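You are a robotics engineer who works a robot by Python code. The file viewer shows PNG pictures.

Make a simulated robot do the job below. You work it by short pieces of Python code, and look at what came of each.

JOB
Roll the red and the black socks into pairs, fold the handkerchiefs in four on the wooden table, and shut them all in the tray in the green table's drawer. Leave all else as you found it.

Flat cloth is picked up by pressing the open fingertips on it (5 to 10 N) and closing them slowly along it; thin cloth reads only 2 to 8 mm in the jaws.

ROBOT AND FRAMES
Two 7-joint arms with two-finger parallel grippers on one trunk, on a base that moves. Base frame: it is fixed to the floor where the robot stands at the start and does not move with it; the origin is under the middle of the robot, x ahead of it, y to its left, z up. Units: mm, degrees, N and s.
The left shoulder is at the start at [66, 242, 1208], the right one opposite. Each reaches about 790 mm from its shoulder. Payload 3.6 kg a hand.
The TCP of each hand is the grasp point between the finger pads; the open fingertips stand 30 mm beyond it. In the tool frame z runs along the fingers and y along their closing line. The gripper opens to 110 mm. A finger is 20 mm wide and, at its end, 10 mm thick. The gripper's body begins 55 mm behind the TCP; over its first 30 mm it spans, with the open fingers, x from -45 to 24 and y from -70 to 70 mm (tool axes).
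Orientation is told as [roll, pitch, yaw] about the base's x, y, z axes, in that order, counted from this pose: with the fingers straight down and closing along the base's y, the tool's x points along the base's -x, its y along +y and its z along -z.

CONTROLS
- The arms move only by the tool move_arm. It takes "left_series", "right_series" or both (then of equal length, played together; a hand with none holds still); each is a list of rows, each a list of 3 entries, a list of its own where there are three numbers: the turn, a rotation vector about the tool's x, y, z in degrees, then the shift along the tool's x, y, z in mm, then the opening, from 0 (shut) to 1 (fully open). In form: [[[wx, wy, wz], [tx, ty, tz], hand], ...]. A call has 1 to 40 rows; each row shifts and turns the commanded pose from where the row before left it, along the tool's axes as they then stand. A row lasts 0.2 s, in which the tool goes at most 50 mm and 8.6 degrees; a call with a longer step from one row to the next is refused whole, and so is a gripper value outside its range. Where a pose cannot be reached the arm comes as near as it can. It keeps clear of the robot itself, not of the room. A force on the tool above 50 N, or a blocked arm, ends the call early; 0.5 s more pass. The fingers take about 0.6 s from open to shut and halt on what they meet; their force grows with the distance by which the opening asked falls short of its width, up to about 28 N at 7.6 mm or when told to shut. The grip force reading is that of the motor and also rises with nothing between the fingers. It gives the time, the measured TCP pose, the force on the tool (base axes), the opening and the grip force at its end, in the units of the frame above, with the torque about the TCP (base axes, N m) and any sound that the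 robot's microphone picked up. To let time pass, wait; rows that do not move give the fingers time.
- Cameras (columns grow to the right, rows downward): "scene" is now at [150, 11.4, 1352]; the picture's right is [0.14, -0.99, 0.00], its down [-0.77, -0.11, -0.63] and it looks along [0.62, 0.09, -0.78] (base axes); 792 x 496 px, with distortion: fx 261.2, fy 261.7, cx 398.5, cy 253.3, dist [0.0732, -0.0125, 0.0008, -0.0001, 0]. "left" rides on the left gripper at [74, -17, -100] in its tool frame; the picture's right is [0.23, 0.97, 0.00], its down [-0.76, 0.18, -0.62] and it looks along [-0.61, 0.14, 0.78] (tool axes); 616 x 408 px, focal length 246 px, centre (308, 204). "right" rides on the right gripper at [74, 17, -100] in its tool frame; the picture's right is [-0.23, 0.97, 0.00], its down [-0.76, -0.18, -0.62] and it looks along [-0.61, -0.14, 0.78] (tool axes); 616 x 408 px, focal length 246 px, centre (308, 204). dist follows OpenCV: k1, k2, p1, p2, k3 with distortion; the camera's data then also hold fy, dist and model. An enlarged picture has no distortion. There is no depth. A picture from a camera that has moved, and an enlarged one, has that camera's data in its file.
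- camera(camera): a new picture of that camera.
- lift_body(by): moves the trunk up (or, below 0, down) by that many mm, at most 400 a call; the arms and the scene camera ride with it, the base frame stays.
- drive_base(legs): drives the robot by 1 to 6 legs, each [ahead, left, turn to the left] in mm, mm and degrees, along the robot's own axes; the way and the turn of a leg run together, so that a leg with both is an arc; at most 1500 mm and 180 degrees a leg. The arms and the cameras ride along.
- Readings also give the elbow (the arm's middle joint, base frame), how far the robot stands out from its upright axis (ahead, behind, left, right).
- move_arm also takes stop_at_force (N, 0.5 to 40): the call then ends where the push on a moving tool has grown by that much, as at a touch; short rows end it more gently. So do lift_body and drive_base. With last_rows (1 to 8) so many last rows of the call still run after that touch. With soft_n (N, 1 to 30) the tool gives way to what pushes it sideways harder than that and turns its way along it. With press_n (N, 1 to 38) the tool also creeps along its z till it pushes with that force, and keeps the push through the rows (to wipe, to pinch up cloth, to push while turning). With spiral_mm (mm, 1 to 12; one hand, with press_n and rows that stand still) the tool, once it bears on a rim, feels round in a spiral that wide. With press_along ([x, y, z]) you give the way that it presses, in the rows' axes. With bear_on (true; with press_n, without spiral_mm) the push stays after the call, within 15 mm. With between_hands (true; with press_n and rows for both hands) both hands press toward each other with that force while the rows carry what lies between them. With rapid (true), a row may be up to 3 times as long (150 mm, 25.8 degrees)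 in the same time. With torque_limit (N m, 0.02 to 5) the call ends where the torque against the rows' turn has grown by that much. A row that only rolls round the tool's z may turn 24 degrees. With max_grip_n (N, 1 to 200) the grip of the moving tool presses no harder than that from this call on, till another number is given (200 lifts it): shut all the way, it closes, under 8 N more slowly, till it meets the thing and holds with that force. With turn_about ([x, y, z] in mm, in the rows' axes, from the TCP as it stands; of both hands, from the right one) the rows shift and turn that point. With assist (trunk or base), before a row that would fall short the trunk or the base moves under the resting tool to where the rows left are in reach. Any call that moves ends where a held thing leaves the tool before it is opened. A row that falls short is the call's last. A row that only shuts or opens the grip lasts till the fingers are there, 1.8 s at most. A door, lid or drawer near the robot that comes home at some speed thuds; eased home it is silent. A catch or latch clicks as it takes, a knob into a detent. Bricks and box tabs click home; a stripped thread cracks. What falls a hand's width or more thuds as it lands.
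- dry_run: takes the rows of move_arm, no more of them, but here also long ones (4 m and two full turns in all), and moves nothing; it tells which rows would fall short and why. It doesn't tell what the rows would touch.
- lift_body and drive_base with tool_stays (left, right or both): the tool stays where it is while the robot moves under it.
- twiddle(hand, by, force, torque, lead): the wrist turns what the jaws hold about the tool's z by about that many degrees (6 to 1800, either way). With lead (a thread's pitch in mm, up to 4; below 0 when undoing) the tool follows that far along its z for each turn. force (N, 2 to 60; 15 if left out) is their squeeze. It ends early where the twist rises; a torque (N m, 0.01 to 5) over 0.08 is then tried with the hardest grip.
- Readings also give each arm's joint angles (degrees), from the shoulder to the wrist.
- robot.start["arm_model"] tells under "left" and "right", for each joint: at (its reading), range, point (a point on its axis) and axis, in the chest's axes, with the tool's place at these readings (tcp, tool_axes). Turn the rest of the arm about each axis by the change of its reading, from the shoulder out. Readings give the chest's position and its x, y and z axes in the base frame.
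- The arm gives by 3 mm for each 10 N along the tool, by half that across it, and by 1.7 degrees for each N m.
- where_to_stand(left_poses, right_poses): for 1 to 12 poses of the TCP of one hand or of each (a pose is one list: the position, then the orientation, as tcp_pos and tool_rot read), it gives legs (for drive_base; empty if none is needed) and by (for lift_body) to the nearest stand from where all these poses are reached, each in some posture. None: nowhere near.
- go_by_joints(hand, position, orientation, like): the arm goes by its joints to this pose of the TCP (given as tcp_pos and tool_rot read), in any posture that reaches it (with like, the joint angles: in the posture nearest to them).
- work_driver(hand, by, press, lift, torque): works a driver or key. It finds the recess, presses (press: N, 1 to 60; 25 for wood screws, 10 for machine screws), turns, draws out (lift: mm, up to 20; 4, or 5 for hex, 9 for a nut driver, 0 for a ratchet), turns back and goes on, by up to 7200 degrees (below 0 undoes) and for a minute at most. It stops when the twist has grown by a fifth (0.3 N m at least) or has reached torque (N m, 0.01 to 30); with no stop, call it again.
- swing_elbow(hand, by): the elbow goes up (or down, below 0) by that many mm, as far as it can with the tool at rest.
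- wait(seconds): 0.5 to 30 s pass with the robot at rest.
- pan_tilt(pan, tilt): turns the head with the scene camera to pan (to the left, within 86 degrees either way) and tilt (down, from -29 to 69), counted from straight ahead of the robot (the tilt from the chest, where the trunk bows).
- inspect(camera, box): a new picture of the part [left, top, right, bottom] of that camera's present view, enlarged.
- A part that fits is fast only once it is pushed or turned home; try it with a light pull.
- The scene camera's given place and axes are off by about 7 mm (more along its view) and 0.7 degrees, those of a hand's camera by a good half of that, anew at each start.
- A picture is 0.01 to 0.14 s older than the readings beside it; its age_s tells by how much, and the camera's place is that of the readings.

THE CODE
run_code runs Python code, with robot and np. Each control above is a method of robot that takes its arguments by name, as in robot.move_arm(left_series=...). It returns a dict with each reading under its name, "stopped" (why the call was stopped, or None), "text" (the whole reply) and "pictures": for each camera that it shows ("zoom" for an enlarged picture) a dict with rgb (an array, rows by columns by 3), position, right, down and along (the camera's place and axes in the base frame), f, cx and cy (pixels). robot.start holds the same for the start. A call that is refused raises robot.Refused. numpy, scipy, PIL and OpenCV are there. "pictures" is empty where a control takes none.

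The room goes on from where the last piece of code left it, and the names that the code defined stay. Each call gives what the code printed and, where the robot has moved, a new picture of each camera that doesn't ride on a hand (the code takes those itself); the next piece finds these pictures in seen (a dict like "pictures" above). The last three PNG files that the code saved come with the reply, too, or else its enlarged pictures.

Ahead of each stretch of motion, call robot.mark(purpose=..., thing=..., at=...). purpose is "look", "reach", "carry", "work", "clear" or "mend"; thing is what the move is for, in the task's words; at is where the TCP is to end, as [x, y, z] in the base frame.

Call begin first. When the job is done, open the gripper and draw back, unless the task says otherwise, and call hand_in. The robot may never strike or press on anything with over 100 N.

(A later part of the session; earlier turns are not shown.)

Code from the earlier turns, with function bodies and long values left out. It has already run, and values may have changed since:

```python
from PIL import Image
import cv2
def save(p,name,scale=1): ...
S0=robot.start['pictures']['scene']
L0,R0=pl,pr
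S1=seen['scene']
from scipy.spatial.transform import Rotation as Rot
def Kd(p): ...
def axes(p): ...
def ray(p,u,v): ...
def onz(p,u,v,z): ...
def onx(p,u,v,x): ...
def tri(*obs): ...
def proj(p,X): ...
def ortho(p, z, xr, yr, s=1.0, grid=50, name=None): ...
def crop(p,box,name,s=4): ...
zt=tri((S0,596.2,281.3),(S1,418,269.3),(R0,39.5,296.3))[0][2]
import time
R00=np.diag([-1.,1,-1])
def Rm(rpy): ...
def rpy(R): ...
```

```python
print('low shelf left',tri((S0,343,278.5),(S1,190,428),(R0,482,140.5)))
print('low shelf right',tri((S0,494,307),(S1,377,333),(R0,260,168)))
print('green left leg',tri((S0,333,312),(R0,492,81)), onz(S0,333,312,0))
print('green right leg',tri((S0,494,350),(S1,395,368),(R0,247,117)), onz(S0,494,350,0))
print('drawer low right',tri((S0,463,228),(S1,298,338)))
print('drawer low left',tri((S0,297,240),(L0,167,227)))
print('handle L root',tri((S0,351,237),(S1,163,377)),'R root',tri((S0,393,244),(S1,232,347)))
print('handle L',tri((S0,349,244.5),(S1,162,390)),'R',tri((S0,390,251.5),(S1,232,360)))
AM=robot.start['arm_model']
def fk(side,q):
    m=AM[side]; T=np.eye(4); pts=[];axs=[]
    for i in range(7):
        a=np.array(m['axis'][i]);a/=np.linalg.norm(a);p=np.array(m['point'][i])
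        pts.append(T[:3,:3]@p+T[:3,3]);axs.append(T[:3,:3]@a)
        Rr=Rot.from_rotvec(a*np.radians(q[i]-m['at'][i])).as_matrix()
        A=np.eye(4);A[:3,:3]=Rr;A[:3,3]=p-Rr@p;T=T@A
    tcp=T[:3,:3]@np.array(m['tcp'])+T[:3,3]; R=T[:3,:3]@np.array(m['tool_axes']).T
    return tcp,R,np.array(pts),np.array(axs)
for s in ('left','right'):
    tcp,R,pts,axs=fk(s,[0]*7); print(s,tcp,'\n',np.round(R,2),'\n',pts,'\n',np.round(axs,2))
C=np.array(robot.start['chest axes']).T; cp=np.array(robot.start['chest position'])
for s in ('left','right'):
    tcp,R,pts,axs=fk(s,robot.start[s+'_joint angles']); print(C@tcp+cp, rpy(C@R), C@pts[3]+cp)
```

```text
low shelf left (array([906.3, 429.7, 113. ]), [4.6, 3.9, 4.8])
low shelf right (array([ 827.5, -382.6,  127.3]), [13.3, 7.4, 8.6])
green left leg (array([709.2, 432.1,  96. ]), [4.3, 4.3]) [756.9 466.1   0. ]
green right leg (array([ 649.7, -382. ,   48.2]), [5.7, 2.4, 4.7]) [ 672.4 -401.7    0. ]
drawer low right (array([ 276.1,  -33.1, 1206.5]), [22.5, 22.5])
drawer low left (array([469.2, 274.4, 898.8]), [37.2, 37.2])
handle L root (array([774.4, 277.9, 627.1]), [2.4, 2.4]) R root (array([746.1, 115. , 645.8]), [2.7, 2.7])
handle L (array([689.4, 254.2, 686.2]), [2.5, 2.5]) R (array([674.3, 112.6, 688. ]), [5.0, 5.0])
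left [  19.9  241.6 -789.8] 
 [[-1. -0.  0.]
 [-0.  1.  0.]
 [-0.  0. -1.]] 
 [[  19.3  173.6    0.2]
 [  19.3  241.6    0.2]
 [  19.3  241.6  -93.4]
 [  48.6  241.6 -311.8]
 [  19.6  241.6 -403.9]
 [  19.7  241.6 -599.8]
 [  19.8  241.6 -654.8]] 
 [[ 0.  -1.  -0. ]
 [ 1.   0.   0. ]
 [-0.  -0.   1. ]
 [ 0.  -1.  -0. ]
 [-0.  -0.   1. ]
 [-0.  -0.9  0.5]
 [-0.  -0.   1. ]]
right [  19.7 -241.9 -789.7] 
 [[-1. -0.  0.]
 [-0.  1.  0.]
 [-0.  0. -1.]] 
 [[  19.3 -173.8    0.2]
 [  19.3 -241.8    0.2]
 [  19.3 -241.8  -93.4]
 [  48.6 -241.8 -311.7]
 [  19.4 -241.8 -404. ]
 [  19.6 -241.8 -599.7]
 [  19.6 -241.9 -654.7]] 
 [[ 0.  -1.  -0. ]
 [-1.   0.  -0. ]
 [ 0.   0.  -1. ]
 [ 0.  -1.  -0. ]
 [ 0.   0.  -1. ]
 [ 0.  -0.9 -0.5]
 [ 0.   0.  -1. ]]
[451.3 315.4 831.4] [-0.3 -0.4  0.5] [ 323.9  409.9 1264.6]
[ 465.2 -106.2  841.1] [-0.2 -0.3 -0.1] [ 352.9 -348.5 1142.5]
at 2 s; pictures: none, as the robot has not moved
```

```python
from scipy.spatial.transform import Slerp
from scipy.ndimage import gaussian_filter1d
st=dict(robot.start); st.update({k:v for k,v in robot.camera(camera='scene').items() if k!='pictures'})
GR={'left':1.0,'right':1.0}
def upd(r):
    st.update({k:v for k,v in r.items() if k not in('pictures',)}); return r
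def cur(s): return np.array(st[s+'_tcp_pos'],float),Rm(st[s+'_tool_rot'])
def show(r=None,sides=('left','right')):
    r=r or st
    for s in sides:
        print(s[0].upper(),st[s+'_tcp_pos'],st[s+'_tool_rot'],'F',st[s+'_contact_force'],'w',st[s+'_width'],'g',st[s+'_grasp_force'],'q',np.round(st[s+'_joint angles']).astype(int).tolist(),'el',np.round(st[s+'_elbow']).astype(int).tolist())
    extra=[l for l in r['text'].split('\n') if not l.startswith(('left_','right_','clock','trunk travel','robot x','stands out','chest','head pan'))]
    print('t',st['clock'],'stopped',r.get('stopped'),extra)
def asR(o):
    o=np.asarray(o,float); return o if o.shape==(3,3) else Rm(o)
def plan(keys,v=42,w=7.5,round_=0.5,ease=1.5,gs=0.34,start=None):
    # keys: {side:[(pos,rot|None,open_mm|None),...]} equal lengths
    K={}
    for s,ks in keys.items():
        p,R=cur(s) if start is None else start[s][:2]; g=GR[s] if start is None else start[s][2]; P=[p];Rs=[R];G=[g]
        for k in ks:
            k=list(k)+[None]*(3-len(k))
            P.append(P[-1] if k[0] is None else np.array(k[0],float));Rs.append(Rs[-1] if k[1] is None else asR(k[1]));G.append(G[-1] if k[2] is None else k[2]/110.)
        K[s]=(np.array(P),Rot.from_matrix(np.array(Rs)),np.array(G))
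    n=len(next(iter(K.values()))[0]); vs=np.broadcast_to(v,n-1)
    d=np.full(n-1,1e-3)
    for P,Rs,G in K.values():
        d=np.maximum(d,np.linalg.norm(np.diff(P,axis=0),axis=1)/vs)
        d=np.maximum(d,np.degrees((Rs[:-1].inv()*Rs[1:]).magnitude())/w)
        d=np.maximum(d,np.abs(np.diff(G))/gs)
    S=np.r_[0,np.cumsum(d)];T=S[-1]
    N=max(1,int(np.ceil(T+min(ease,T))))
    e=min(ease,N/2); tt=np.linspace(0,N,N*50+1); vel=np.minimum(1,np.minimum(tt,N-tt)/max(e,1e-6)); ss=np.r_[0,np.cumsum((vel[1:]+vel[:-1])/2)]; ss=(ss/ss[-1]*T)[::50]
    out={};poses={}
    for s,(P,Rs,G) in K.items():
        M=2000;sd=np.linspace(0,T,M);Pd=np.stack([np.interp(sd,S,P[:,i]) for i in range(3)],1)
        if round_ and n>2:
            ext=np.r_[2*Pd[0]-Pd[:0:-1],Pd,2*Pd[-1]-Pd[-2::-1]];Pd=gaussian_filter1d(ext,min(round_/T*M,M/4.5),axis=0)[M-1:2*M-1]
        Pq=np.stack([np.interp(ss,sd,Pd[:,i]) for i in range(3)],1);Rq=Slerp(S,Rs)(np.clip(ss,0,T)).as_matrix();Gq=np.interp(ss,S,G)
        out[s]=torows(Pq,Rq,Gq);poses[s]=(Pq,Rq,Gq)
    return out,poses
def torows(Pq,Rq,Gq):
    return [[Rot.from_matrix(Rq[i].T@Rq[i+1]).as_rotvec(degrees=True).round(4).tolist(),(Rq[i].T@(Pq[i+1]-Pq[i])).round(3).tolist(),float(np.clip(Gq[i+1],0,1))] for i in range(len(Pq)-1)]
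def send(rows,**kw):
    n=len(next(iter(rows.values())))
    for i in range(0,n,40):
        r=upd(robot.move_arm(**{s+'_series':rw[i:i+40] for s,rw in rows.items()},**kw))
        for s,rw in rows.items(): GR[s]=rw[i:i+40][-1][2]
        if r['stopped']: break
    return r
def move(L=None,R=None,dry=False,v=42,w=7.5,round_=0.5,ease=1.5,gs=0.34,quiet=False,**kw):
    keys={s:k for s,k in(('left',L),('right',R)) if k}
    rows,poses=plan(keys,v,w,round_,ease,gs)
    if dry:
        r=robot.dry_run(**{s+'_series':rw[:40] for s,rw in rows.items()}); print(len(next(iter(rows.values()))),'rows:',r['text']); return r
    r=send(rows,**kw)
    if not quiet or r['stopped']: show(r,tuple(keys))
    return r
def ik(side,p,R,q0,chest=None,it=200,pref=None):
    cp,C=chest if chest else (np.array(st['chest position']),np.array(st['chest axes']).T)
    pt=C.T@(np.array(p)-cp);Rt=C.T@asR(R);q=np.array(q0,float);rg=np.array(AM[side]['range'])
    for i in range(it):
        tcp,Rc,pts,axs=fk(side,q)
        e=np.r_[(pt-tcp)/200,Rot.from_matrix(Rt@Rc.T).as_rotvec()]
        if np.linalg.norm(e)<1e-3: break
        J=np.r_[np.cross(axs,tcp-pts).T/200,axs.T]
        free=np.ones(7)
        for _ in range(3):
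            Jf=J*free; dq=np.degrees(Jf.T@np.linalg.solve(Jf@Jf.T+0.003*np.eye(6),e))
            hit=((q<=rg[:,0]+1)&(dq<0))|((q>=rg[:,1]-1)&(dq>0))
            if not hit.any(): break
            free[hit]=0
        dq*=min(1,12/np.abs(dq).max()); q=np.clip(q+dq,rg[:,0]+1,rg[:,1]-1)
    return q,np.linalg.norm(e)*200,C@pts[3]+cp
for like in ([60,30,80,85,100,-90,100],[60,30,80,85,-60,90,-100],st['left_joint angles']):
    print(ik('left',[470,180,950],[0,0,0],like))
move(L=[([470,180,950],),([600,150,835],)],dry=True)
move(L=[([470,180,950],),([380,200,835],),([380,0,835],[45,0,0]),([380,0,835],[-45,0,0])],dry=True)
move(R=[([470,-180,950],),([380,-200,835],[45,0,45]),([380,-200,835],[-45,0,45]),([400,100,835],[45,0,0]),([400,100,835],[-45,0,0])],dry=True)
```

```text
(array([  53.1,   27.9,  -42.3,  104.3,  124.7, -159.8,  121.3]), np.float64(0.03832962995053152), array([ 285. ,  370.3, 1024.7]))
(array([  68.3,   37.5,  -64.3,  104.3, -156. ,  127.4, -165.9]), np.float64(0.00583290046312557), array([ 302.3,  410.7, 1091. ]))
(array([-65. , 146. ,  53.6, 104.5, 118.9, -72.1,  83.6]), np.float64(1.016905609523731), array([ 329.9,  396.7, 1274.1]))
11 rows: left hand would fall short: row 6, 7, 8, 9, 10, 11 (row 6: joint 1, 2 at its end (1 is at the shoulder); short by 8.0 mm and 0.0 degrees; another posture of the arm reaches the last pose; with assist the robot looks for a place from which the rows are in reach)
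28 rows: left hand would fall short: row 8, 9, 10, 11, 12, 13, 14, 15, 22, 23, 24, 25, 26, 27 (row 8: joint 1, 2 at its end (1 is at the shoulder); short by 29.0 mm and 0.0 degrees; another posture of the arm reaches the last pose; with assist the robot looks for a place from which the rows are in reach)
51 rows: right hand would fall short: row 9, 10, 11, 12, 13 (row 9: joint 7 at its end (1 is at the shoulder); short by 17.0 mm and 7.0 degrees; another posture of the arm reaches the last pose; with assist the robot looks for a place from which the rows are in reach)
at 2 s; pictures: scene
```

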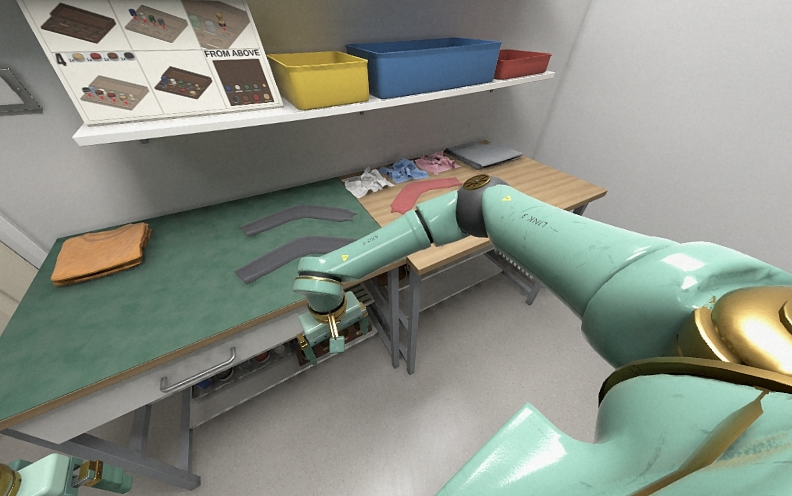

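```python
def ik_all(side,p,R,chest=None,n=24):
    # closed form over the elbow swivel (model: spherical shoulder and wrist)
    cp,C=chest if chest else (np.array(st['chest position']),np.array(st['chest axes']).T)
    pt=C.T@(np.array(p,float)-cp);Rt=C.T@asR(R)
    if side=='right':
        M=np.diag([1.,-1,1]);pt=M@pt;Rt=M@Rt@M
    sh=np.array([19.4,241.6,0.2]);W=pt-Rt[:,2]*190-sh;d=np.linalg.norm(W)
    a=np.array([29.3,0,-312]);b=np.array([-29.3,0,-288.]);la,lb=np.linalg.norm(a),np.linalg.norm(b)
    if d>la+lb-1: return []
    q4=np.arccos((d*d-la*la-lb*lb)/(2*la*lb))+np.arctan(29.3/312)+np.arctan(29.3/288)
    rv=lambda ax,t:Rot.from_rotvec(np.array(ax,float)*t).as_matrix()
    R4=rv([0,-1,0],q4);W0=a+R4@b
    base=Rot.align_vectors([W/d],[W0/d])[0].as_matrix();out=[];rg=np.array(AM[side]['range'])
    a6=np.array([0,-np.sqrt(3)/2,.5])
    for ph in np.linspace(0,2*np.pi,n*3,endpoint=False):
        Rs=rv(W/d,ph)@base
        e=Rot.from_matrix(Rs).as_euler('YXZ');q1,q2,q3=-e[0],e[1],e[2]
        Rw=(Rs@R4).T@Rt@R00.T
        c6=(Rw[2,2]-.25)/.75
        if abs(c6)>1: continue
        for sg in (1,-1):
            q6=sg*np.arccos(c6);R6=rv(a6,q6);q5=np.arctan2(Rw[1,2],Rw[0,2])-np.arctan2(R6[1,2],R6[0,2])
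            R7=(rv([0,0,1],q5)@R6).T@Rw;q7=np.arctan2(R7[1,0],R7[0,0])
            q=(np.degrees([q1,q2,q3,q4,q5,q6,q7])+180)%360-180
            m=np.minimum(q-rg[:,0],rg[:,1]-q).min()
            el=sh+Rs@a
            if side=='right': el=el*[1,-1,1]
            if m>0: out.append((q,m,C@el+cp))
    return out
def best(side,p,R,chest=None,sg=None):
    o=[x for x in ik_all(side,p,R,chest) if (sg is None or np.sign(x[0][5])==sg) and x[0][2]<10 and x[0][1]>0]
    if not o: return None
    return max(o,key=lambda x:min(x[1],35)-0.02*abs(x[0][2]+70))
print(best('right',st['right_tcp_pos'],st['right_tool_rot']))
for p in ([350,0,835],[450,200,835],[600,150,835],[400,300,835],[500,100,1000]):
  for o in ([0,0,0],[0,0,45],[0,0,-45],[0,0,90],[0,0,-90],[45,0,0],[-45,0,0]):
    s=''
    for sg in (1,-1):
        b=best('left',p,o,sg=sg); s+=('%-45s'%(str(b[0].round().astype(int).tolist())+' m%d'%b[1]) if b else '%-45s'%'-')
    print(p,'%-12s'%o,s)
```

```text
(array([  58.6,   24.3,  -69.5,   92.6,   92.7, -114.3,   98.7]), np.float64(47.348977485809456), array([ 302.7, -345.3, 1031. ]))
[350, 0, 835] [0, 0, 0]    [87, 9, -114, 104, -130, 80, -102] m32       [53, 13, -78, 104, 91, -124, 126] m35        
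[350, 0, 835] [0, 0, 45]   [87, 9, -114, 104, -130, 80, -57] m32        [100, 1, -129, 104, 99, -61, 166] m6         
[350, 0, 835] [0, 0, -45]  [91, 7, -118, 104, -126, 75, -144] m27       [53, 13, -78, 104, 91, -124, 81] m35         
[350, 0, 835] [0, 0, 90]   [87, 9, -114, 104, -130, 80, -12] m32        [46, 11, -70, 104, 90, -134, -144] m28       
[350, 0, 835] [0, 0, -90]  [72, 13, -98, 104, -148, 100, 154] m16       [53, 13, -78, 104, 91, -124, 36] m35         
[350, 0, 835] [45, 0, 0]   -                                            -                                            
[350, 0, 835] [-45, 0, 0]  [47, 36, -77, 112, -130, 52, -129] m32       [42, 35, -72, 112, 78, -57, 77] m32          
[450, 200, 835] [0, 0, 0]    [85, 41, -108, 101, -127, 79, -138] m34      [56, 40, -69, 101, 93, -107, 90] m43         
[450, 200, 835] [0, 0, 45]   [85, 41, -108, 101, -127, 79, -93] m36       [56, 40, -69, 101, 93, -107, 135] m37        
[450, 200, 835] [0, 0, -45]  [29, 17, -24, 101, 145, 149, 103] m15        [56, 40, -69, 101, 93, -107, 45] m43         
[450, 200, 835] [0, 0, 90]   [85, 41, -108, 101, -127, 79, -48] m36       [110, 25, -146, 101, 106, -45, 170] m1       
[450, 200, 835] [0, 0, -90]  [85, 41, -108, 101, -127, 79, 132] m36       [56, 40, -69, 101, 93, -107, 0] m43          
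[450, 200, 835] [45, 0, 0]   [90, 10, -128, 84, -142, 117, -139] m19      [82, 15, -114, 84, 114, -132, 125] m31       
[450, 200, 835] [-45, 0, 0]  [21, 24, -8, 91, -147, 113, 157] m15         [51, 53, -69, 91, 125, -62, 31] m39          
[600, 150, 835] [0, 0, 0]    [90, 11, -120, 48, -93, 73, -165] m6         [71, 12, -70, 48, 92, -99, 63] m35           
[600, 150, 835] [0, 0, 45]   [78, 14, -90, 48, -127, 89, -125] m36        [71, 12, -70, 48, 92, -99, 108] m35          
[600, 150, 835] [0, 0, -45]  [76, 14, -85, 48, -132, 91, 143] m28         [71, 12, -70, 48, 92, -99, 18] m35           
[600, 150, 835] [0, 0, 90]   [78, 14, -90, 48, -127, 89, -80] m36         [90, 11, -120, 48, 127, -73, 145] m26        
[600, 150, 835] [0, 0, -90]  [78, 14, -90, 48, -127, 89, 100] m36         [71, 12, -70, 48, 92, -99, -27] m35          
[600, 150, 835] [45, 0, 0]   -                                            -                                            
[600, 150, 835] [-45, 0, 0]  [82, 20, -119, 38, -35, 67, 147] m25         [64, 20, -60, 38, 129, -83, 23] m35          
[400, 300, 835] [0, 0, 0]    [87, 60, -113, 112, -129, 74, -143] m28      [54, 61, -72, 112, 92, -94, 79] m32          
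[400, 300, 835] [0, 0, 45]   [87, 60, -113, 112, -129, 74, -98] m32       [54, 61, -72, 112, 92, -94, 124] m32         
[400, 300, 835] [0, 0, -45]  [54, 61, -72, 112, -145, 94, 157] m14        [54, 61, -72, 112, 92, -94, 34] m32          
[400, 300, 835] [0, 0, 90]   [87, 60, -113, 112, -129, 74, -53] m32       [105, 53, -137, 112, 93, -59, 167] m4        
[400, 300, 835] [0, 0, -90]  [87, 60, -113, 112, -129, 74, 127] m32       [54, 61, -72, 112, 92, -94, -11] m32         
[400, 300, 835] [45, 0, 0]   [94, 27, -134, 104, -148, 112, -131] m12     [79, 36, -113, 104, 106, -135, 128] m28      
[400, 300, 835] [-45, 0, 0]  [11, 34, 3, 94, -140, 118, 146] m23          [22, 61, -35, 94, 128, -78, 26] m35          
[500, 100, 1000] [0, 0, 0]    [111, 23, -112, 93, -103, 87, -140] m31      [81, 24, -71, 93, 122, -129, 111] m34        
[500, 100, 1000] [0, 0, 45]   [96, 26, -91, 93, -125, 107, -102] m38       [111, 23, -112, 93, 128, -87, 136] m34       
[500, 100, 1000] [0, 0, -45]  [85, 25, -76, 93, -144, 123, 158] m14        [81, 24, -71, 93, 122, -129, 66] m34         
[500, 100, 1000] [0, 0, 90]   [96, 26, -91, 93, -125, 107, -57] m38        [74, 21, -61, 93, 123, -142, -153] m19       
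[500, 100, 1000] [0, 0, -90]  [96, 26, -91, 93, -125, 107, 123] m38        [81, 24, -71, 93, 122, -129, 21] m34         
[500, 100, 1000] [45, 0, 0]   -                                            [101, 0, -110, 72, 149, -153, 133] m11       
[500, 100, 1000] [-45, 0, 0]  [77, 44, -75, 97, -91, 69, -157] m15         [72, 43, -69, 97, 124, -73, 64] m39
at 2 s; pictures: none, as the robot has not moved
```

```python
def rel2base(p,stand):
    x,y,h=stand;c,s=np.cos(np.radians(h)),np.sin(np.radians(h))
    return np.array([x+c*p[0]-s*p[1],y+s*p[0]+c*p[1],p[2]])
def base2rel(p,stand):
    x,y,h=stand;c,s=np.cos(np.radians(h)),np.sin(np.radians(h))
    return np.array([c*(p[0]-x)+s*(p[1]-y),-s*(p[0]-x)+c*(p[1]-y),p[2]])
pl=[440,290,950]; pr=[400,-300,950]
bl=best('left',pl,[0,0,10],sg=-1); br=best('right',pr,[0,0,-25],sg=-1); print(bl,br)
robot.mark(purpose='reach',thing='black sock',at=pl)
try:
    r=upd(robot.go_by_joints(hand='left',position=pl,orientation=[0,0,10],like=bl[0].tolist())); show(r)
except robot.Refused as e: print(e)
robot.mark(purpose='reach',thing='black sock',at=pr)
try:
    r=upd(robot.go_by_joints(hand='right',position=pr,orientation=[0,0,-25],like=br[0].tolist())); show(r)
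except robot.Refused as e: print(e)
print(st['chest position'],st['stands out'])
```

```text
(array([  74.7,   59.6,  -74.6,  112.3,  113.4, -109.8,   96.6]), np.float64(31.702574836069914), array([ 237. ,  496.4, 1144.8])) (array([  70.3,   65.9,  -71.6,  121.2,  112.6, -109.4,  113.9]), np.float64(22.752897243659504), array([ 206.2, -514.9, 1146.6]))
L [439.7, 290.0, 949.9] [-0.1, 0.3, 10.1] F [0.0, 0.3, -0.3] w 110.0 g 0.1 q [75, 60, -75, 112, 114, -110, 97] el [237, 497, 1146]
R [465.6, -106.1, 840.8] [-0.2, -0.3, -0.2] F [0.0, 0.2, -0.1] w 110.0 g 0.1 q [86, 25, -107, 93, -126, 82, -132] el [353, -349, 1141]
t 6.4 stopped None []
L [439.8, 289.9, 950.0] [-0.1, 0.3, 10.1] F [0.0, 0.2, -0.3] w 110.0 g 0.0 q [75, 60, -75, 112, 114, -110, 97] el [237, 497, 1147]
R [400.3, -299.8, 949.7] [-0.1, 0.0, -25.2] F [0.1, 0.1, -0.2] w 110.0 g 0.1 q [71, 66, -73, 121, 113, -109, 114] el [207, -515, 1149]
t 11.5 stopped None []
[46.4, -0.1, 1210.1] [490.0, 270.0, 570.0, 580.0]
at 11 s; pictures: scene
```

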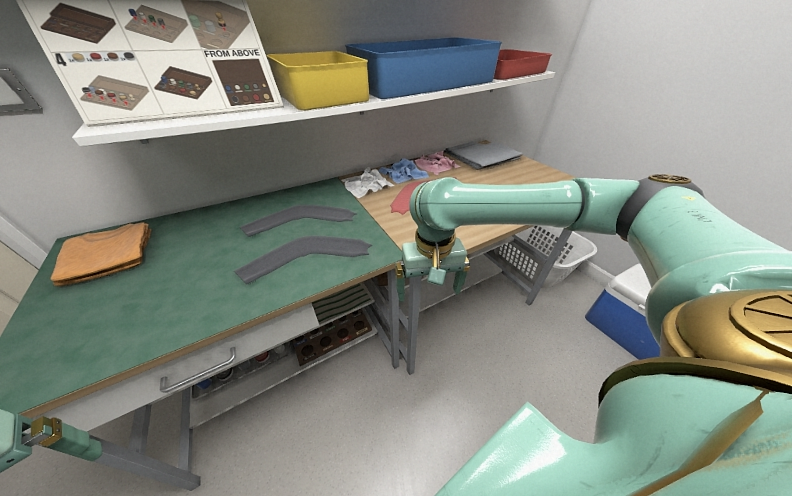

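```python
S2=seen['scene']
def drive_to(*stands,**kw):
    x,y,h=st['robot x, y, heading'];legs=[]
    for X,Y,H in stands:
        dh=H-h;a=np.radians(h+dh/2);k=1 if abs(dh)<1e-3 else np.radians(dh/2)/np.sin(np.radians(dh/2))
        legs.append([k*(np.cos(a)*(X-x)+np.sin(a)*(Y-y)),k*(-np.sin(a)*(X-x)+np.cos(a)*(Y-y)),dh]);x,y,h=X,Y,H
    r=upd(robot.drive_base(legs=[[float(v) for v in l] for l in legs],**kw));show(r);print(st['robot x, y, heading'],st['chest position']);return r
robot.mark(purpose='reach',thing='black socks',at=[906,126,950])
drive_to((430,-100,-8))
r=upd(robot.pan_tilt(pan=0,tilt=45))
```

```text
L [902.6, 128.0, 950.3] [-0.1, 0.3, 2.3] F [0.1, 0.2, 0.0] w 110.0 g 0.0 q [75, 60, -75, 112, 114, -110, 97] el [730, 361, 1147]
R [783.9, -451.0, 949.6] [-0.1, 0.0, -32.9] F [-0.3, 0.1, -0.1] w 110.0 g 0.1 q [71, 66, -73, 121, 113, -109, 114] el [563, -638, 1149]
t 17.0 stopped None []
[426.6, -102.0, -8.2] [473.4, -105.8, 1210.2]
at 18 s; pictures: scene
```

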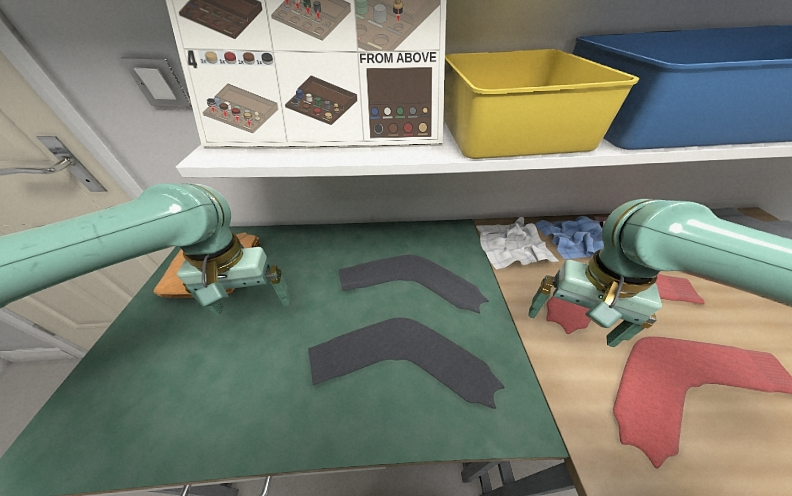

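```python
S3=seen['scene']
print('shelf',tri((S0,386,33.5),(S1,72,136.5),(S3,176,167)), tri((S0,386,43),(S1,79.5,145.5),(S3,182,177)))
print('A cuff',tri((S0,422,189),(S2,235,272),(S3,309,348)),tri((S0,425,202.5),(S2,242,284),(S3,314,385)))
print('B cuff',tri((S0,443,153),(S2,241,228),(S3,339,270)))
print('far corner',tri((S0,560,135),(S2,341,177),(S3,474,219)))
def zoom(box,cam='scene'):
    return robot.inspect(camera=cam,box=[float(b) for b in box])['pictures']['zoom']
def cam(c): return robot.camera(camera=c)['pictures'][c]
Z=zoom([290,240,530,420]); save(Z,'a.png',1.5)
ortho(Z,803,(650,1200),(-450,100),1.8,50,'b.png')
PL=cam('left');PR=cam('right')
Image.fromarray(np.hstack([PL['rgb'][::-1,::-1],PR['rgb'][::-1,::-1]])).save('c.png')
```

```text
shelf (array([1016.5,  163.6, 1156.6]), [3.2, 3.6, 0.4]) (array([1017.2,  164.5, 1138.5]), [2.7, 4.3, 1.6])
A cuff (array([871.8,  33.5, 798.5]), [1.4, 5.6, 4.9]) (array([790.3,  18.5, 811.6]), [1.0, 2.2, 1.7])
B cuff (array([1086.3,  -26.8,  804.7]), [3.0, 6.9, 5.3])
far corner (array([1273.8, -489.6,  795.4]), [9.6, 13.5, 6.8])
at 18 s; pictures: a.png, b.png, c.png
```

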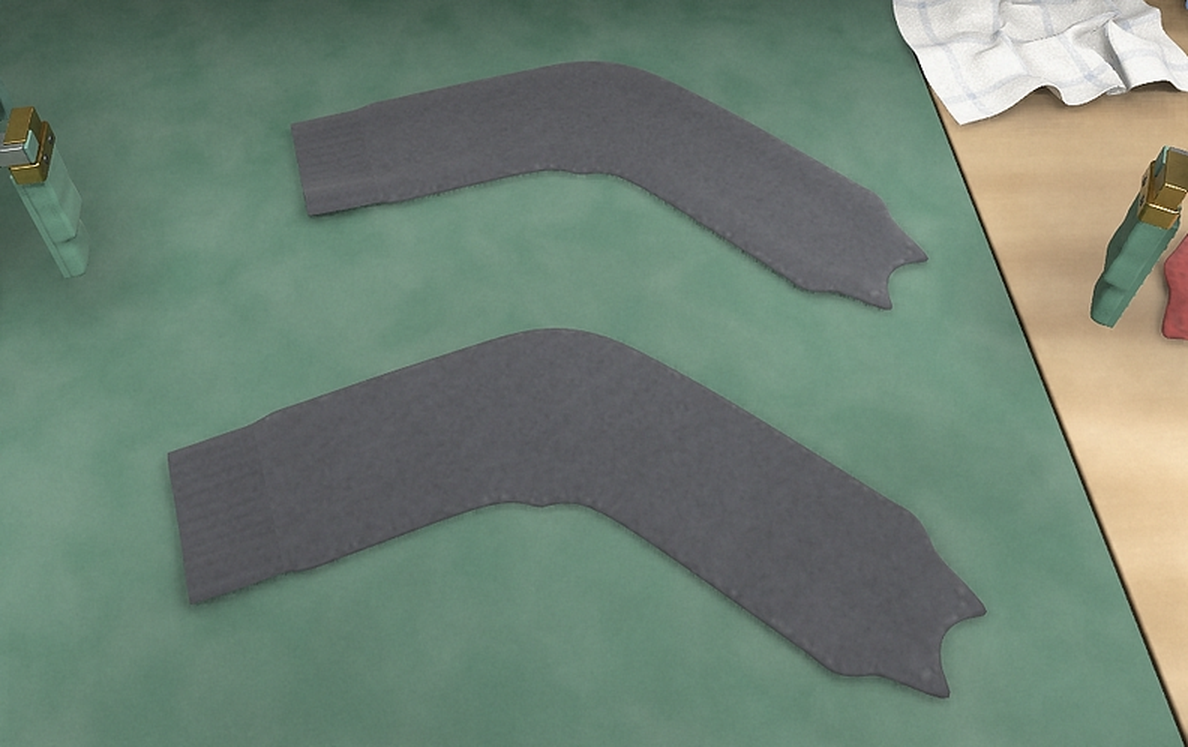

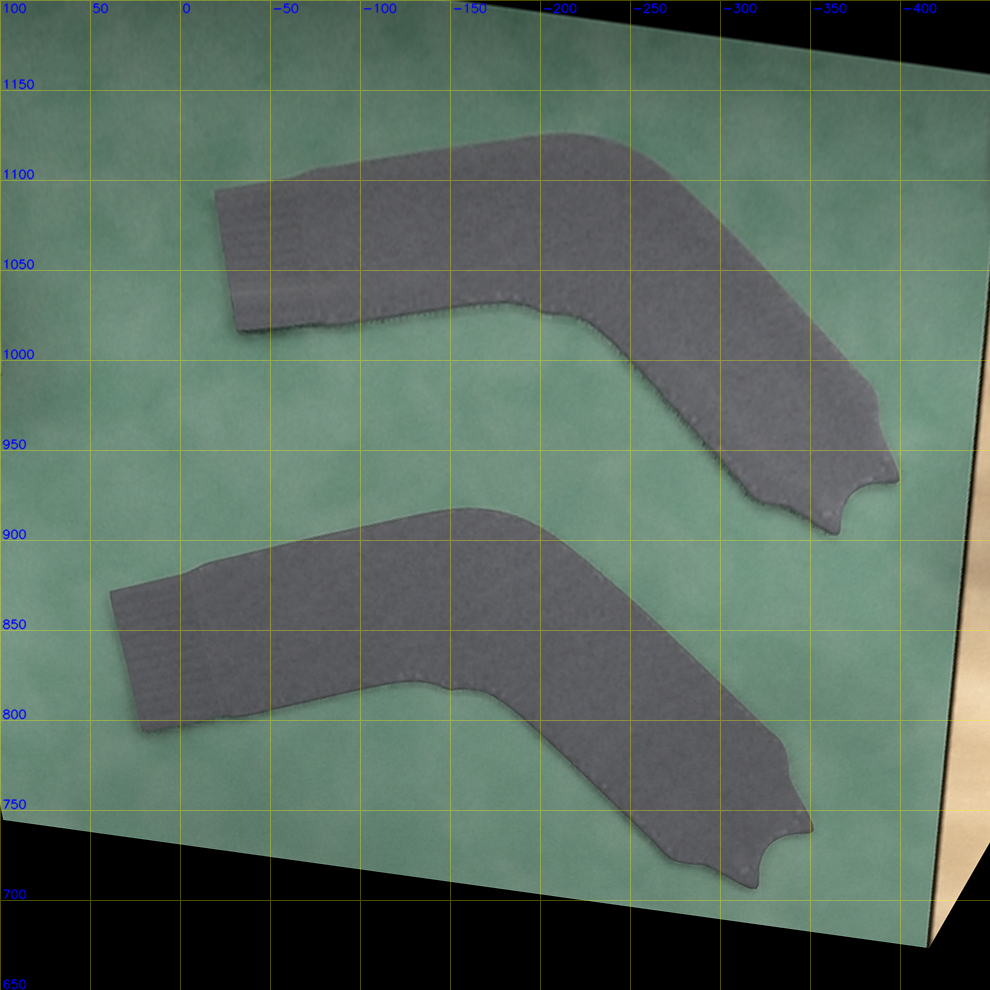

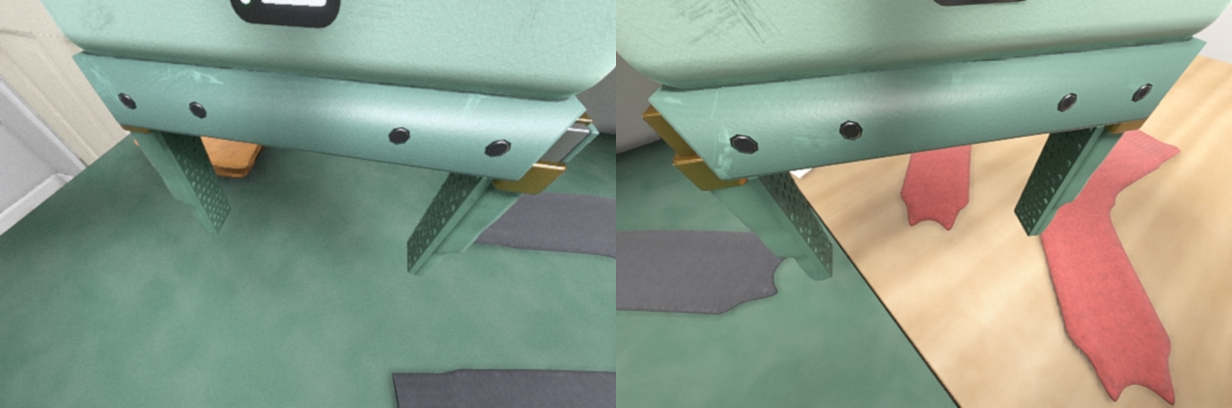

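```python
def tips(s):
    p,R=cur(s);w=st[s+'_width']/2
    return np.array([p+R@np.array([x,sg*y,30]) for sg in(1,-1) for x,y in((10,w),(-10,w),(-10,w+10),(10,w+10))])
def draw(p,pts,name=None,s=1.5,lines=()):
    im=np.array(Image.fromarray(p['rgb']).resize((int(p['rgb'].shape[1]*s),int(p['rgb'].shape[0]*s)),Image.BICUBIC))
    if len(pts):
        for u,v in proj(p,np.array(pts)): cv2.circle(im,(int(round((u+.5)*s)),int(round((v+.5)*s))),2,(255,0,0),-1)
    for l in lines:
        cv2.polylines(im,[np.round((proj(p,np.array(l))+.5)*s).astype(np.int32)],False,(255,255,0),1)
    if name: Image.fromarray(im).save(name)
    return im
def circ(c,r,p):
    d=c-p['position'];d/=np.linalg.norm(d);a=np.cross(d,[0,0,1.]);a/=np.linalg.norm(a);b=np.cross(d,a)
    return [c+r*(np.cos(t)*a+np.sin(t)*b) for t in np.linspace(0,2*np.pi,40)]
ZL=zoom([130,170,330,330]);ZR=zoom([510,185,730,355])
draw(ZL,tips('left'),'a.png',lines=[circ(cur('left')[0]+[0,0,190],60,ZL)])
draw(ZR,tips('right'),'b.png',lines=[circ(cur('right')[0]+[0,0,190],60,ZR)])
Image.fromarray(np.hstack([draw(PL,tips('left'))[::-1,::-1],draw(PR,tips('right'))[::-1,::-1]])).save('c.png')
print('A cuff from L',onz(PL,615-394,407-374,805),'B toe tip from R',onz(PR,615-(777-616),407-293,805))
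```

```text
A cuff from L [864.2  44.1 805. ] B toe tip from R [ 892.4 -355.8  805. ]
at 18 s; pictures: a.png, b.png, c.png
```

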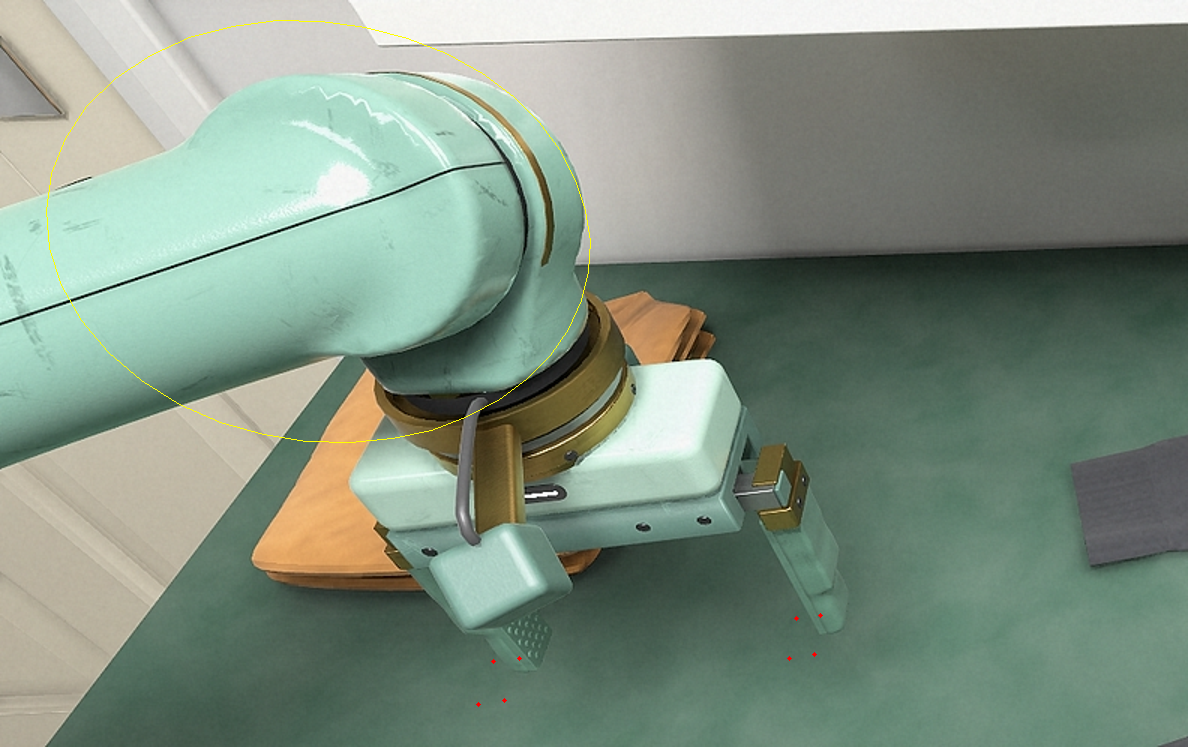

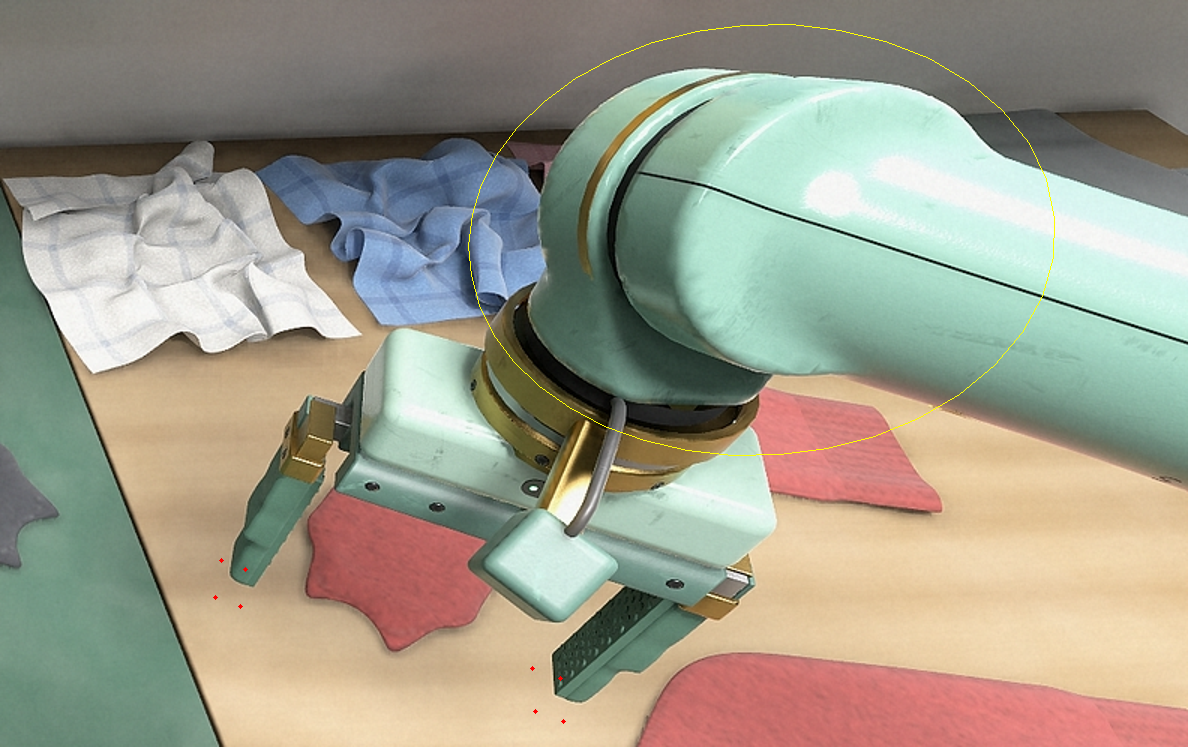

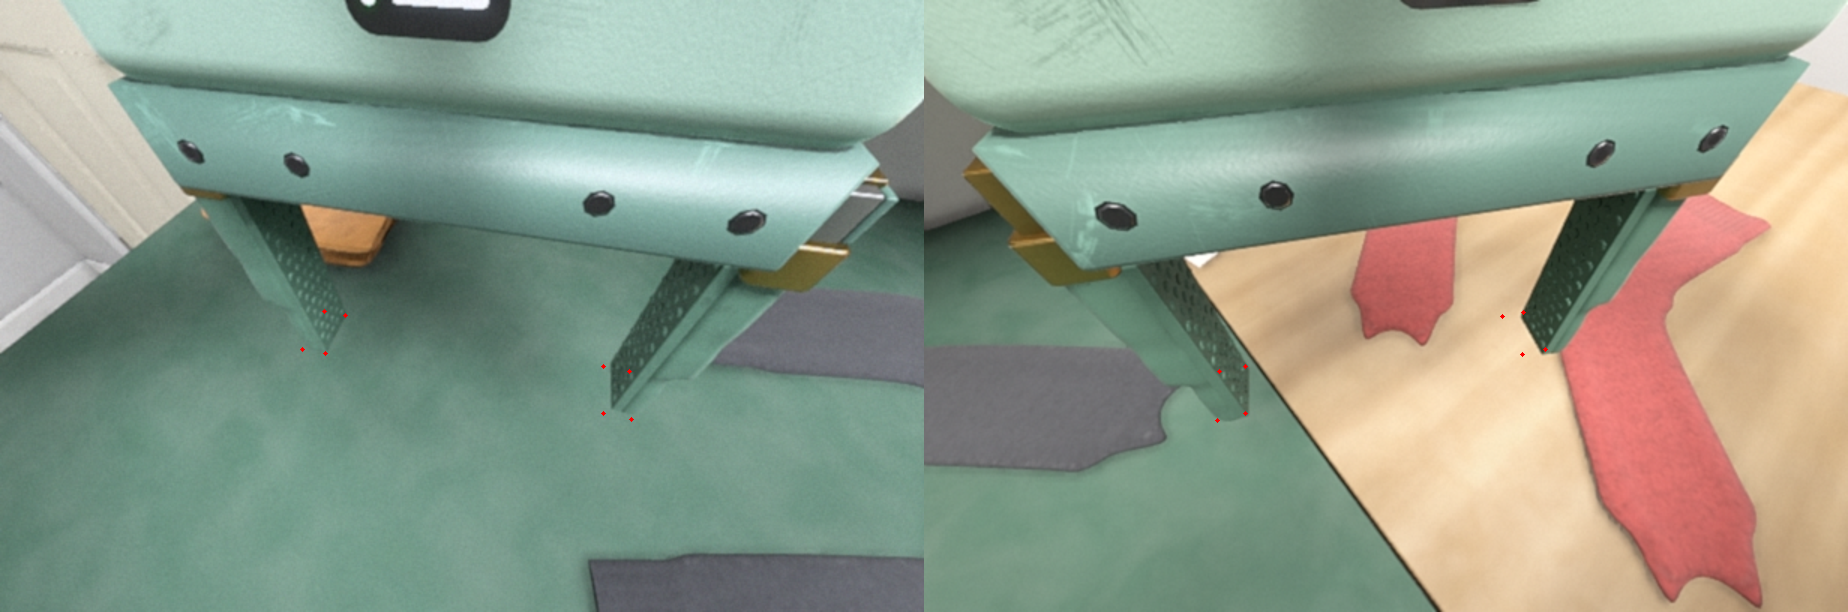

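```python
ims=[];ZH={}
for s in ('left','right'):
    T=tips(s);P=cam(s);row=[]
    for k in (0,1):
        c=proj(P,T[4*k:4*k+4]).mean(0)
        z=zoom([c[0]-60,c[1]-40,c[0]+60,c[1]+40],s);ZH[s,k]=z
        row.append(draw(z,T[4*k:4*k+4],s=1)); print(s,k,proj(z,T[4*k:4*k+4]).tolist(),z['rgb'].shape)
    ims.append(np.hstack(row))
Image.fromarray(np.vstack(ims)).save('a.png')
CAL_ST={s:(cur(s),st[s+'_width']) for s in('left','right')}
```

```text
left 0 [[306.2608468656864, 131.4321745159742], [236.46694021055296, 261.62410599754185], [307.7275635666558, 275.648618493349], [382.57525455844825, 147.7993314257025]] (408, 616, 3)
left 1 [[354.0070339001787, 133.09628123223604], [355.0590285230372, 293.9370500574644], [266.19394677072376, 276.44787594165217], [257.0265090109301, 112.29686057184705]] (408, 616, 3)
right 0 [[261.77395605674326, 133.16142345627497], [261.5440758958478, 293.8371304230429], [350.1311826995505, 276.42165978098075], [358.4232064725848, 112.45936600878878]] (408, 616, 3)
right 1 [[309.43813321488994, 131.20046780460774], [379.6809357681067, 261.41492986567806], [308.5476316477052, 275.3991315658966], [233.27049944923442, 147.51540789023946]] (408, 616, 3)
at 18 s; pictures: a.png
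```

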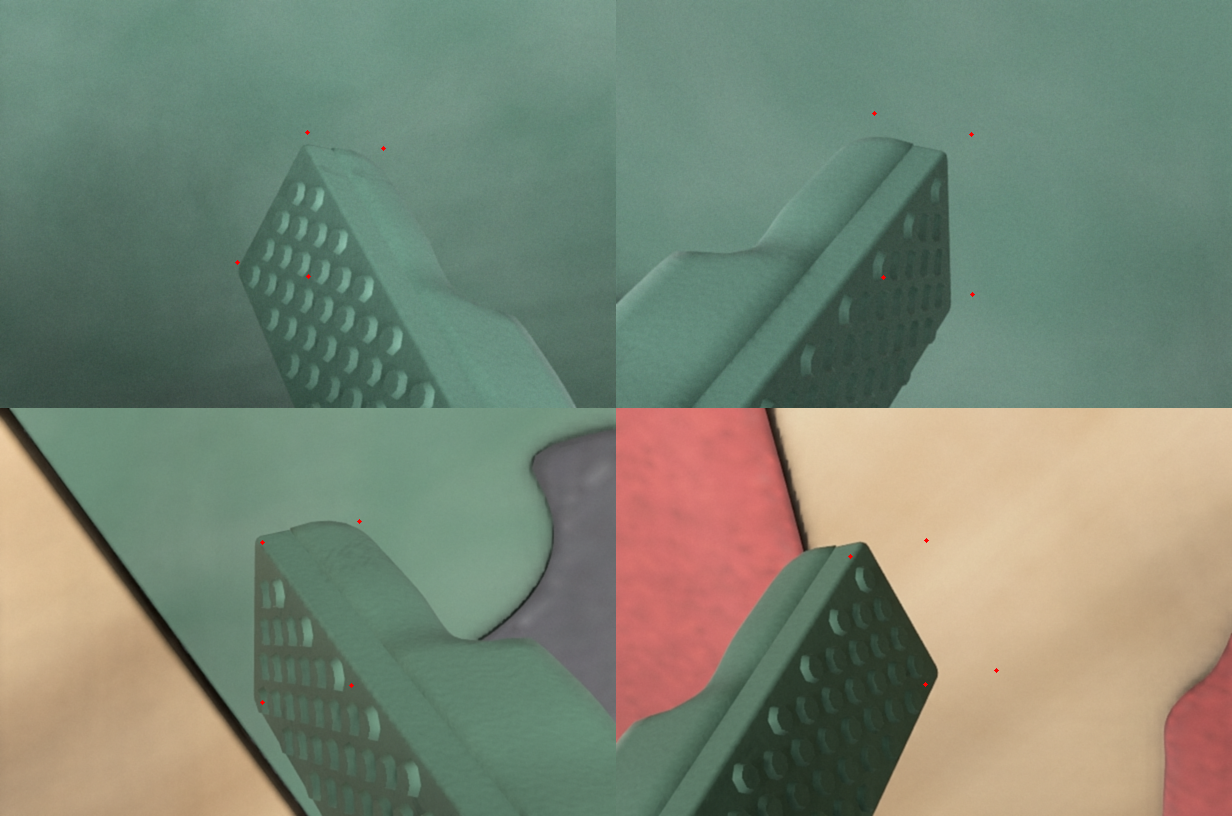

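```python
from scipy.optimize import least_squares
COR={'scene':np.zeros(6),'left':np.zeros(6),'right':np.zeros(6)}
def fix(p,name,c=None):
    c=COR[name] if c is None else c
    q=dict(p);A=axes(p);q['position']=np.array(p['position'])+A.T@c[:3]
    A2=Rot.from_rotvec(c[3:],degrees=True).as_matrix().T@A
    q['right'],q['down'],q['along']=A2;return q
TL,TR=tips('left'),tips('right')
OBS={'left':[(ZH['left',0],TL[0],(306,144)),(ZH['left',0],TL[1],(237,271)),(ZH['left',1],TL[4],(947-616,152)),(ZH['left',1],TL[5],(951-616,308))],
     'right':[(ZH['right',0],TR[0],(255,537-408)),(ZH['right',0],TR[1],(254,702-408)),(ZH['right',1],TR[4],(864-616,541-408)),(ZH['right',1],TR[5],(939-616,673-408))],
     'scene':[(ZL,TL[4],(820/1.5,634/1.5)),(ZL,TL[0],(538/1.5,669/1.5)),(ZR,TR[0],(253/1.5,586/1.5)),(ZR,TR[4],(556/1.5,694/1.5))]}
def calib(name):
    sp,sr,sm=(7,.7,2.0) if name=='scene' else (4,.4,.3)
    def res(c):
        out=[c[:3]/sp,c[3:]/sr]
        for p,X,uv in OBS[name]:
            o,w=ray(fix(p,name,c),*uv);d=X-o;out.append((d-w*(d@w))/sm)
        return np.concatenate(out)
    s=least_squares(res,np.zeros(6),diff_step=None,x_scale=[1,1,1,.1,.1,.1]);COR[name]=s.x;print(name,s.x.round(2).tolist(),(s.fun[6:]*sm).round(1))
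for n in COR: calib(n)
Zf=fix(Z,'scene')
for z in (800,805,810):
    print(z,'A cuff',onz(fix(PL,'left'),615-394,407-374,z),onz(Zf,168/1.5,454/1.5,z),'B toe',onz(fix(PR,'right'),615-(777-616),407-293,z),onz(Zf,890/1.5,308/1.5,z),
     'red toe',onz(fix(PR,'right'),615-(949-616),407-230,z),onz(fix(ZR,'scene'),393/1.5,651/1.5,z))
ortho(Zf,805,(650,1200),(-450,100),1.8,50,'b.png');
```

```text
scene [-3.69, 4.49, -3.91, -0.4, -0.61, -0.2] [ 0.5  1.1  0.8 -0.8 -0.3 -0.7 -1.  -1.3  0.3  0.8  0.8 -0.4]
left [1.25, -2.44, 2.8, -0.18, -0.1, 0.38] [-0.2 -0.1 -0.1  0.3 -0.1  0.2 -0.4 -0.  -0.2  0.2  0.1  0.1]
right [3.37, -1.73, 8.04, -0.16, 0.26, -0.28] [-0.3  0.1 -0.1  0.1 -0.2  0.1 -0.2  0.1 -0.1  0.4 -0.1  0.1]
800 A cuff [864.   45.6 800. ] [861.2  50.  800. ] B toe [ 896.3 -355.8  800. ] [ 896.5 -353.5  800. ] red toe [ 823.4 -528.3  800. ] [ 822.9 -527.3  800. ]
805 A cuff [863.3  46.9 805. ] [858.7  48.5 805. ] B toe [ 893.  -356.7  805. ] [ 893.6 -351.4  805. ] red toe [ 821.7 -525.6  805. ] [ 820.8 -523.7  805. ]
810 A cuff [862.6  48.2 810. ] [856.2  47.1 810. ] B toe [ 889.7 -357.5  810. ] [ 890.8 -349.3  810. ] red toe [ 819.9 -522.9  810. ] [ 818.6 -520.   810. ]
at 18 s; pictures: b.png
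```

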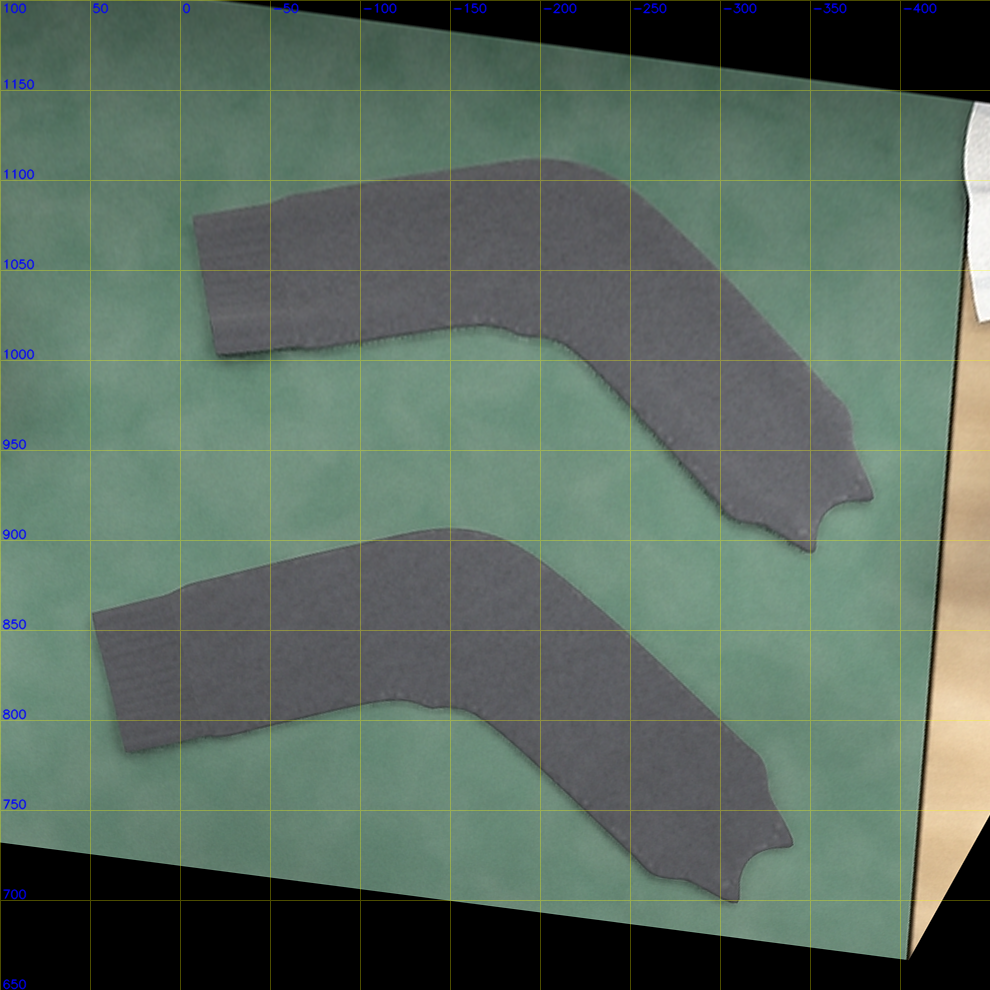

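```python
def U(a): return np.array([np.cos(np.radians(a)),np.sin(np.radians(a)),0])
def P3(xy,z): return np.array([xy[0],xy[1],z],float)
_zoom=zoom;_cam=cam
def zoom(box,c='scene'): return fix(_zoom(box,c),c)
def cam(c): return fix(_cam(c),c)
def zoomat(X,half=120,c='scene'):
    P=cam(c);X=np.array(X,float);uv=proj(P,X);h=half*P['f']/((X-P['position'])@P['along']);H,W=P['rgb'].shape[:2]
    hw=h*W/H
    return zoom([max(0,uv[0]-hw),max(0,uv[1]-h),min(W,uv[0]+hw),min(H,uv[1]+h)],c)
def hands(name='h.png',s=1.3):
    global PL,PR
    PL=cam('left');PR=cam('right');im=Image.fromarray(np.hstack([PL['rgb'][::-1,::-1],PR['rgb'][::-1,::-1]]))
    im.resize((int(im.width*s),int(im.height*s)),Image.BICUBIC).save(name)
gl=P3((1044,-13.5),0)+43*U(-82); gr=P3((917,-362),0)+45*U(43)
L=[([935,50,872],[0,0,6],75),(P3(gl,846),[0,0,8],60)]; R=[([880,-380,885],[0,0,-42],75),(P3(gr,846),[0,0,-47],60)]
move(L,R,dry=True)
robot.mark(purpose='reach',thing='far black sock',at=P3(gl,846).tolist())
move(L,R)
hands()
ortho(PL,803,(950,1150),(-170,70),3,50,'a.png');ortho(PR,803,(850,1050),(-450,-210),3,50,'b.png');
Image.fromarray(np.hstack([np.array(Image.open('a.png')),np.array(Image.open('b.png'))])).save('a.png'); import os; os.remove('b.png'); print(gl,gr)
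```

```text
9 rows: every row is in reach
L [1049.3, -55.9, 845.5] [0.1, -0.1, 8.0] F [-0.3, 0.3, -0.2] w 61.0 g 0.0 q [75, 8, -75, 42, 96, -97, 78] el [816, 107, 1094]
R [950.3, -331.3, 846.3] [0.0, 0.0, -47.0] F [-0.1, 0.1, -0.1] w 61.0 g 0.0 q [70, 25, -76, 72, 97, -101, 117] el [709, -487, 1079]
t 20.7 stopped None ["left joints allow a turn about the tool's z of: [250.0, -90.0]", "right joints allow a turn about the tool's z of: [50.0, -290.0]"]
[1050.   -56.1    0. ] [ 949.9 -331.3    0. ]
at 21 s; pictures: scene, h.png, a.png
```

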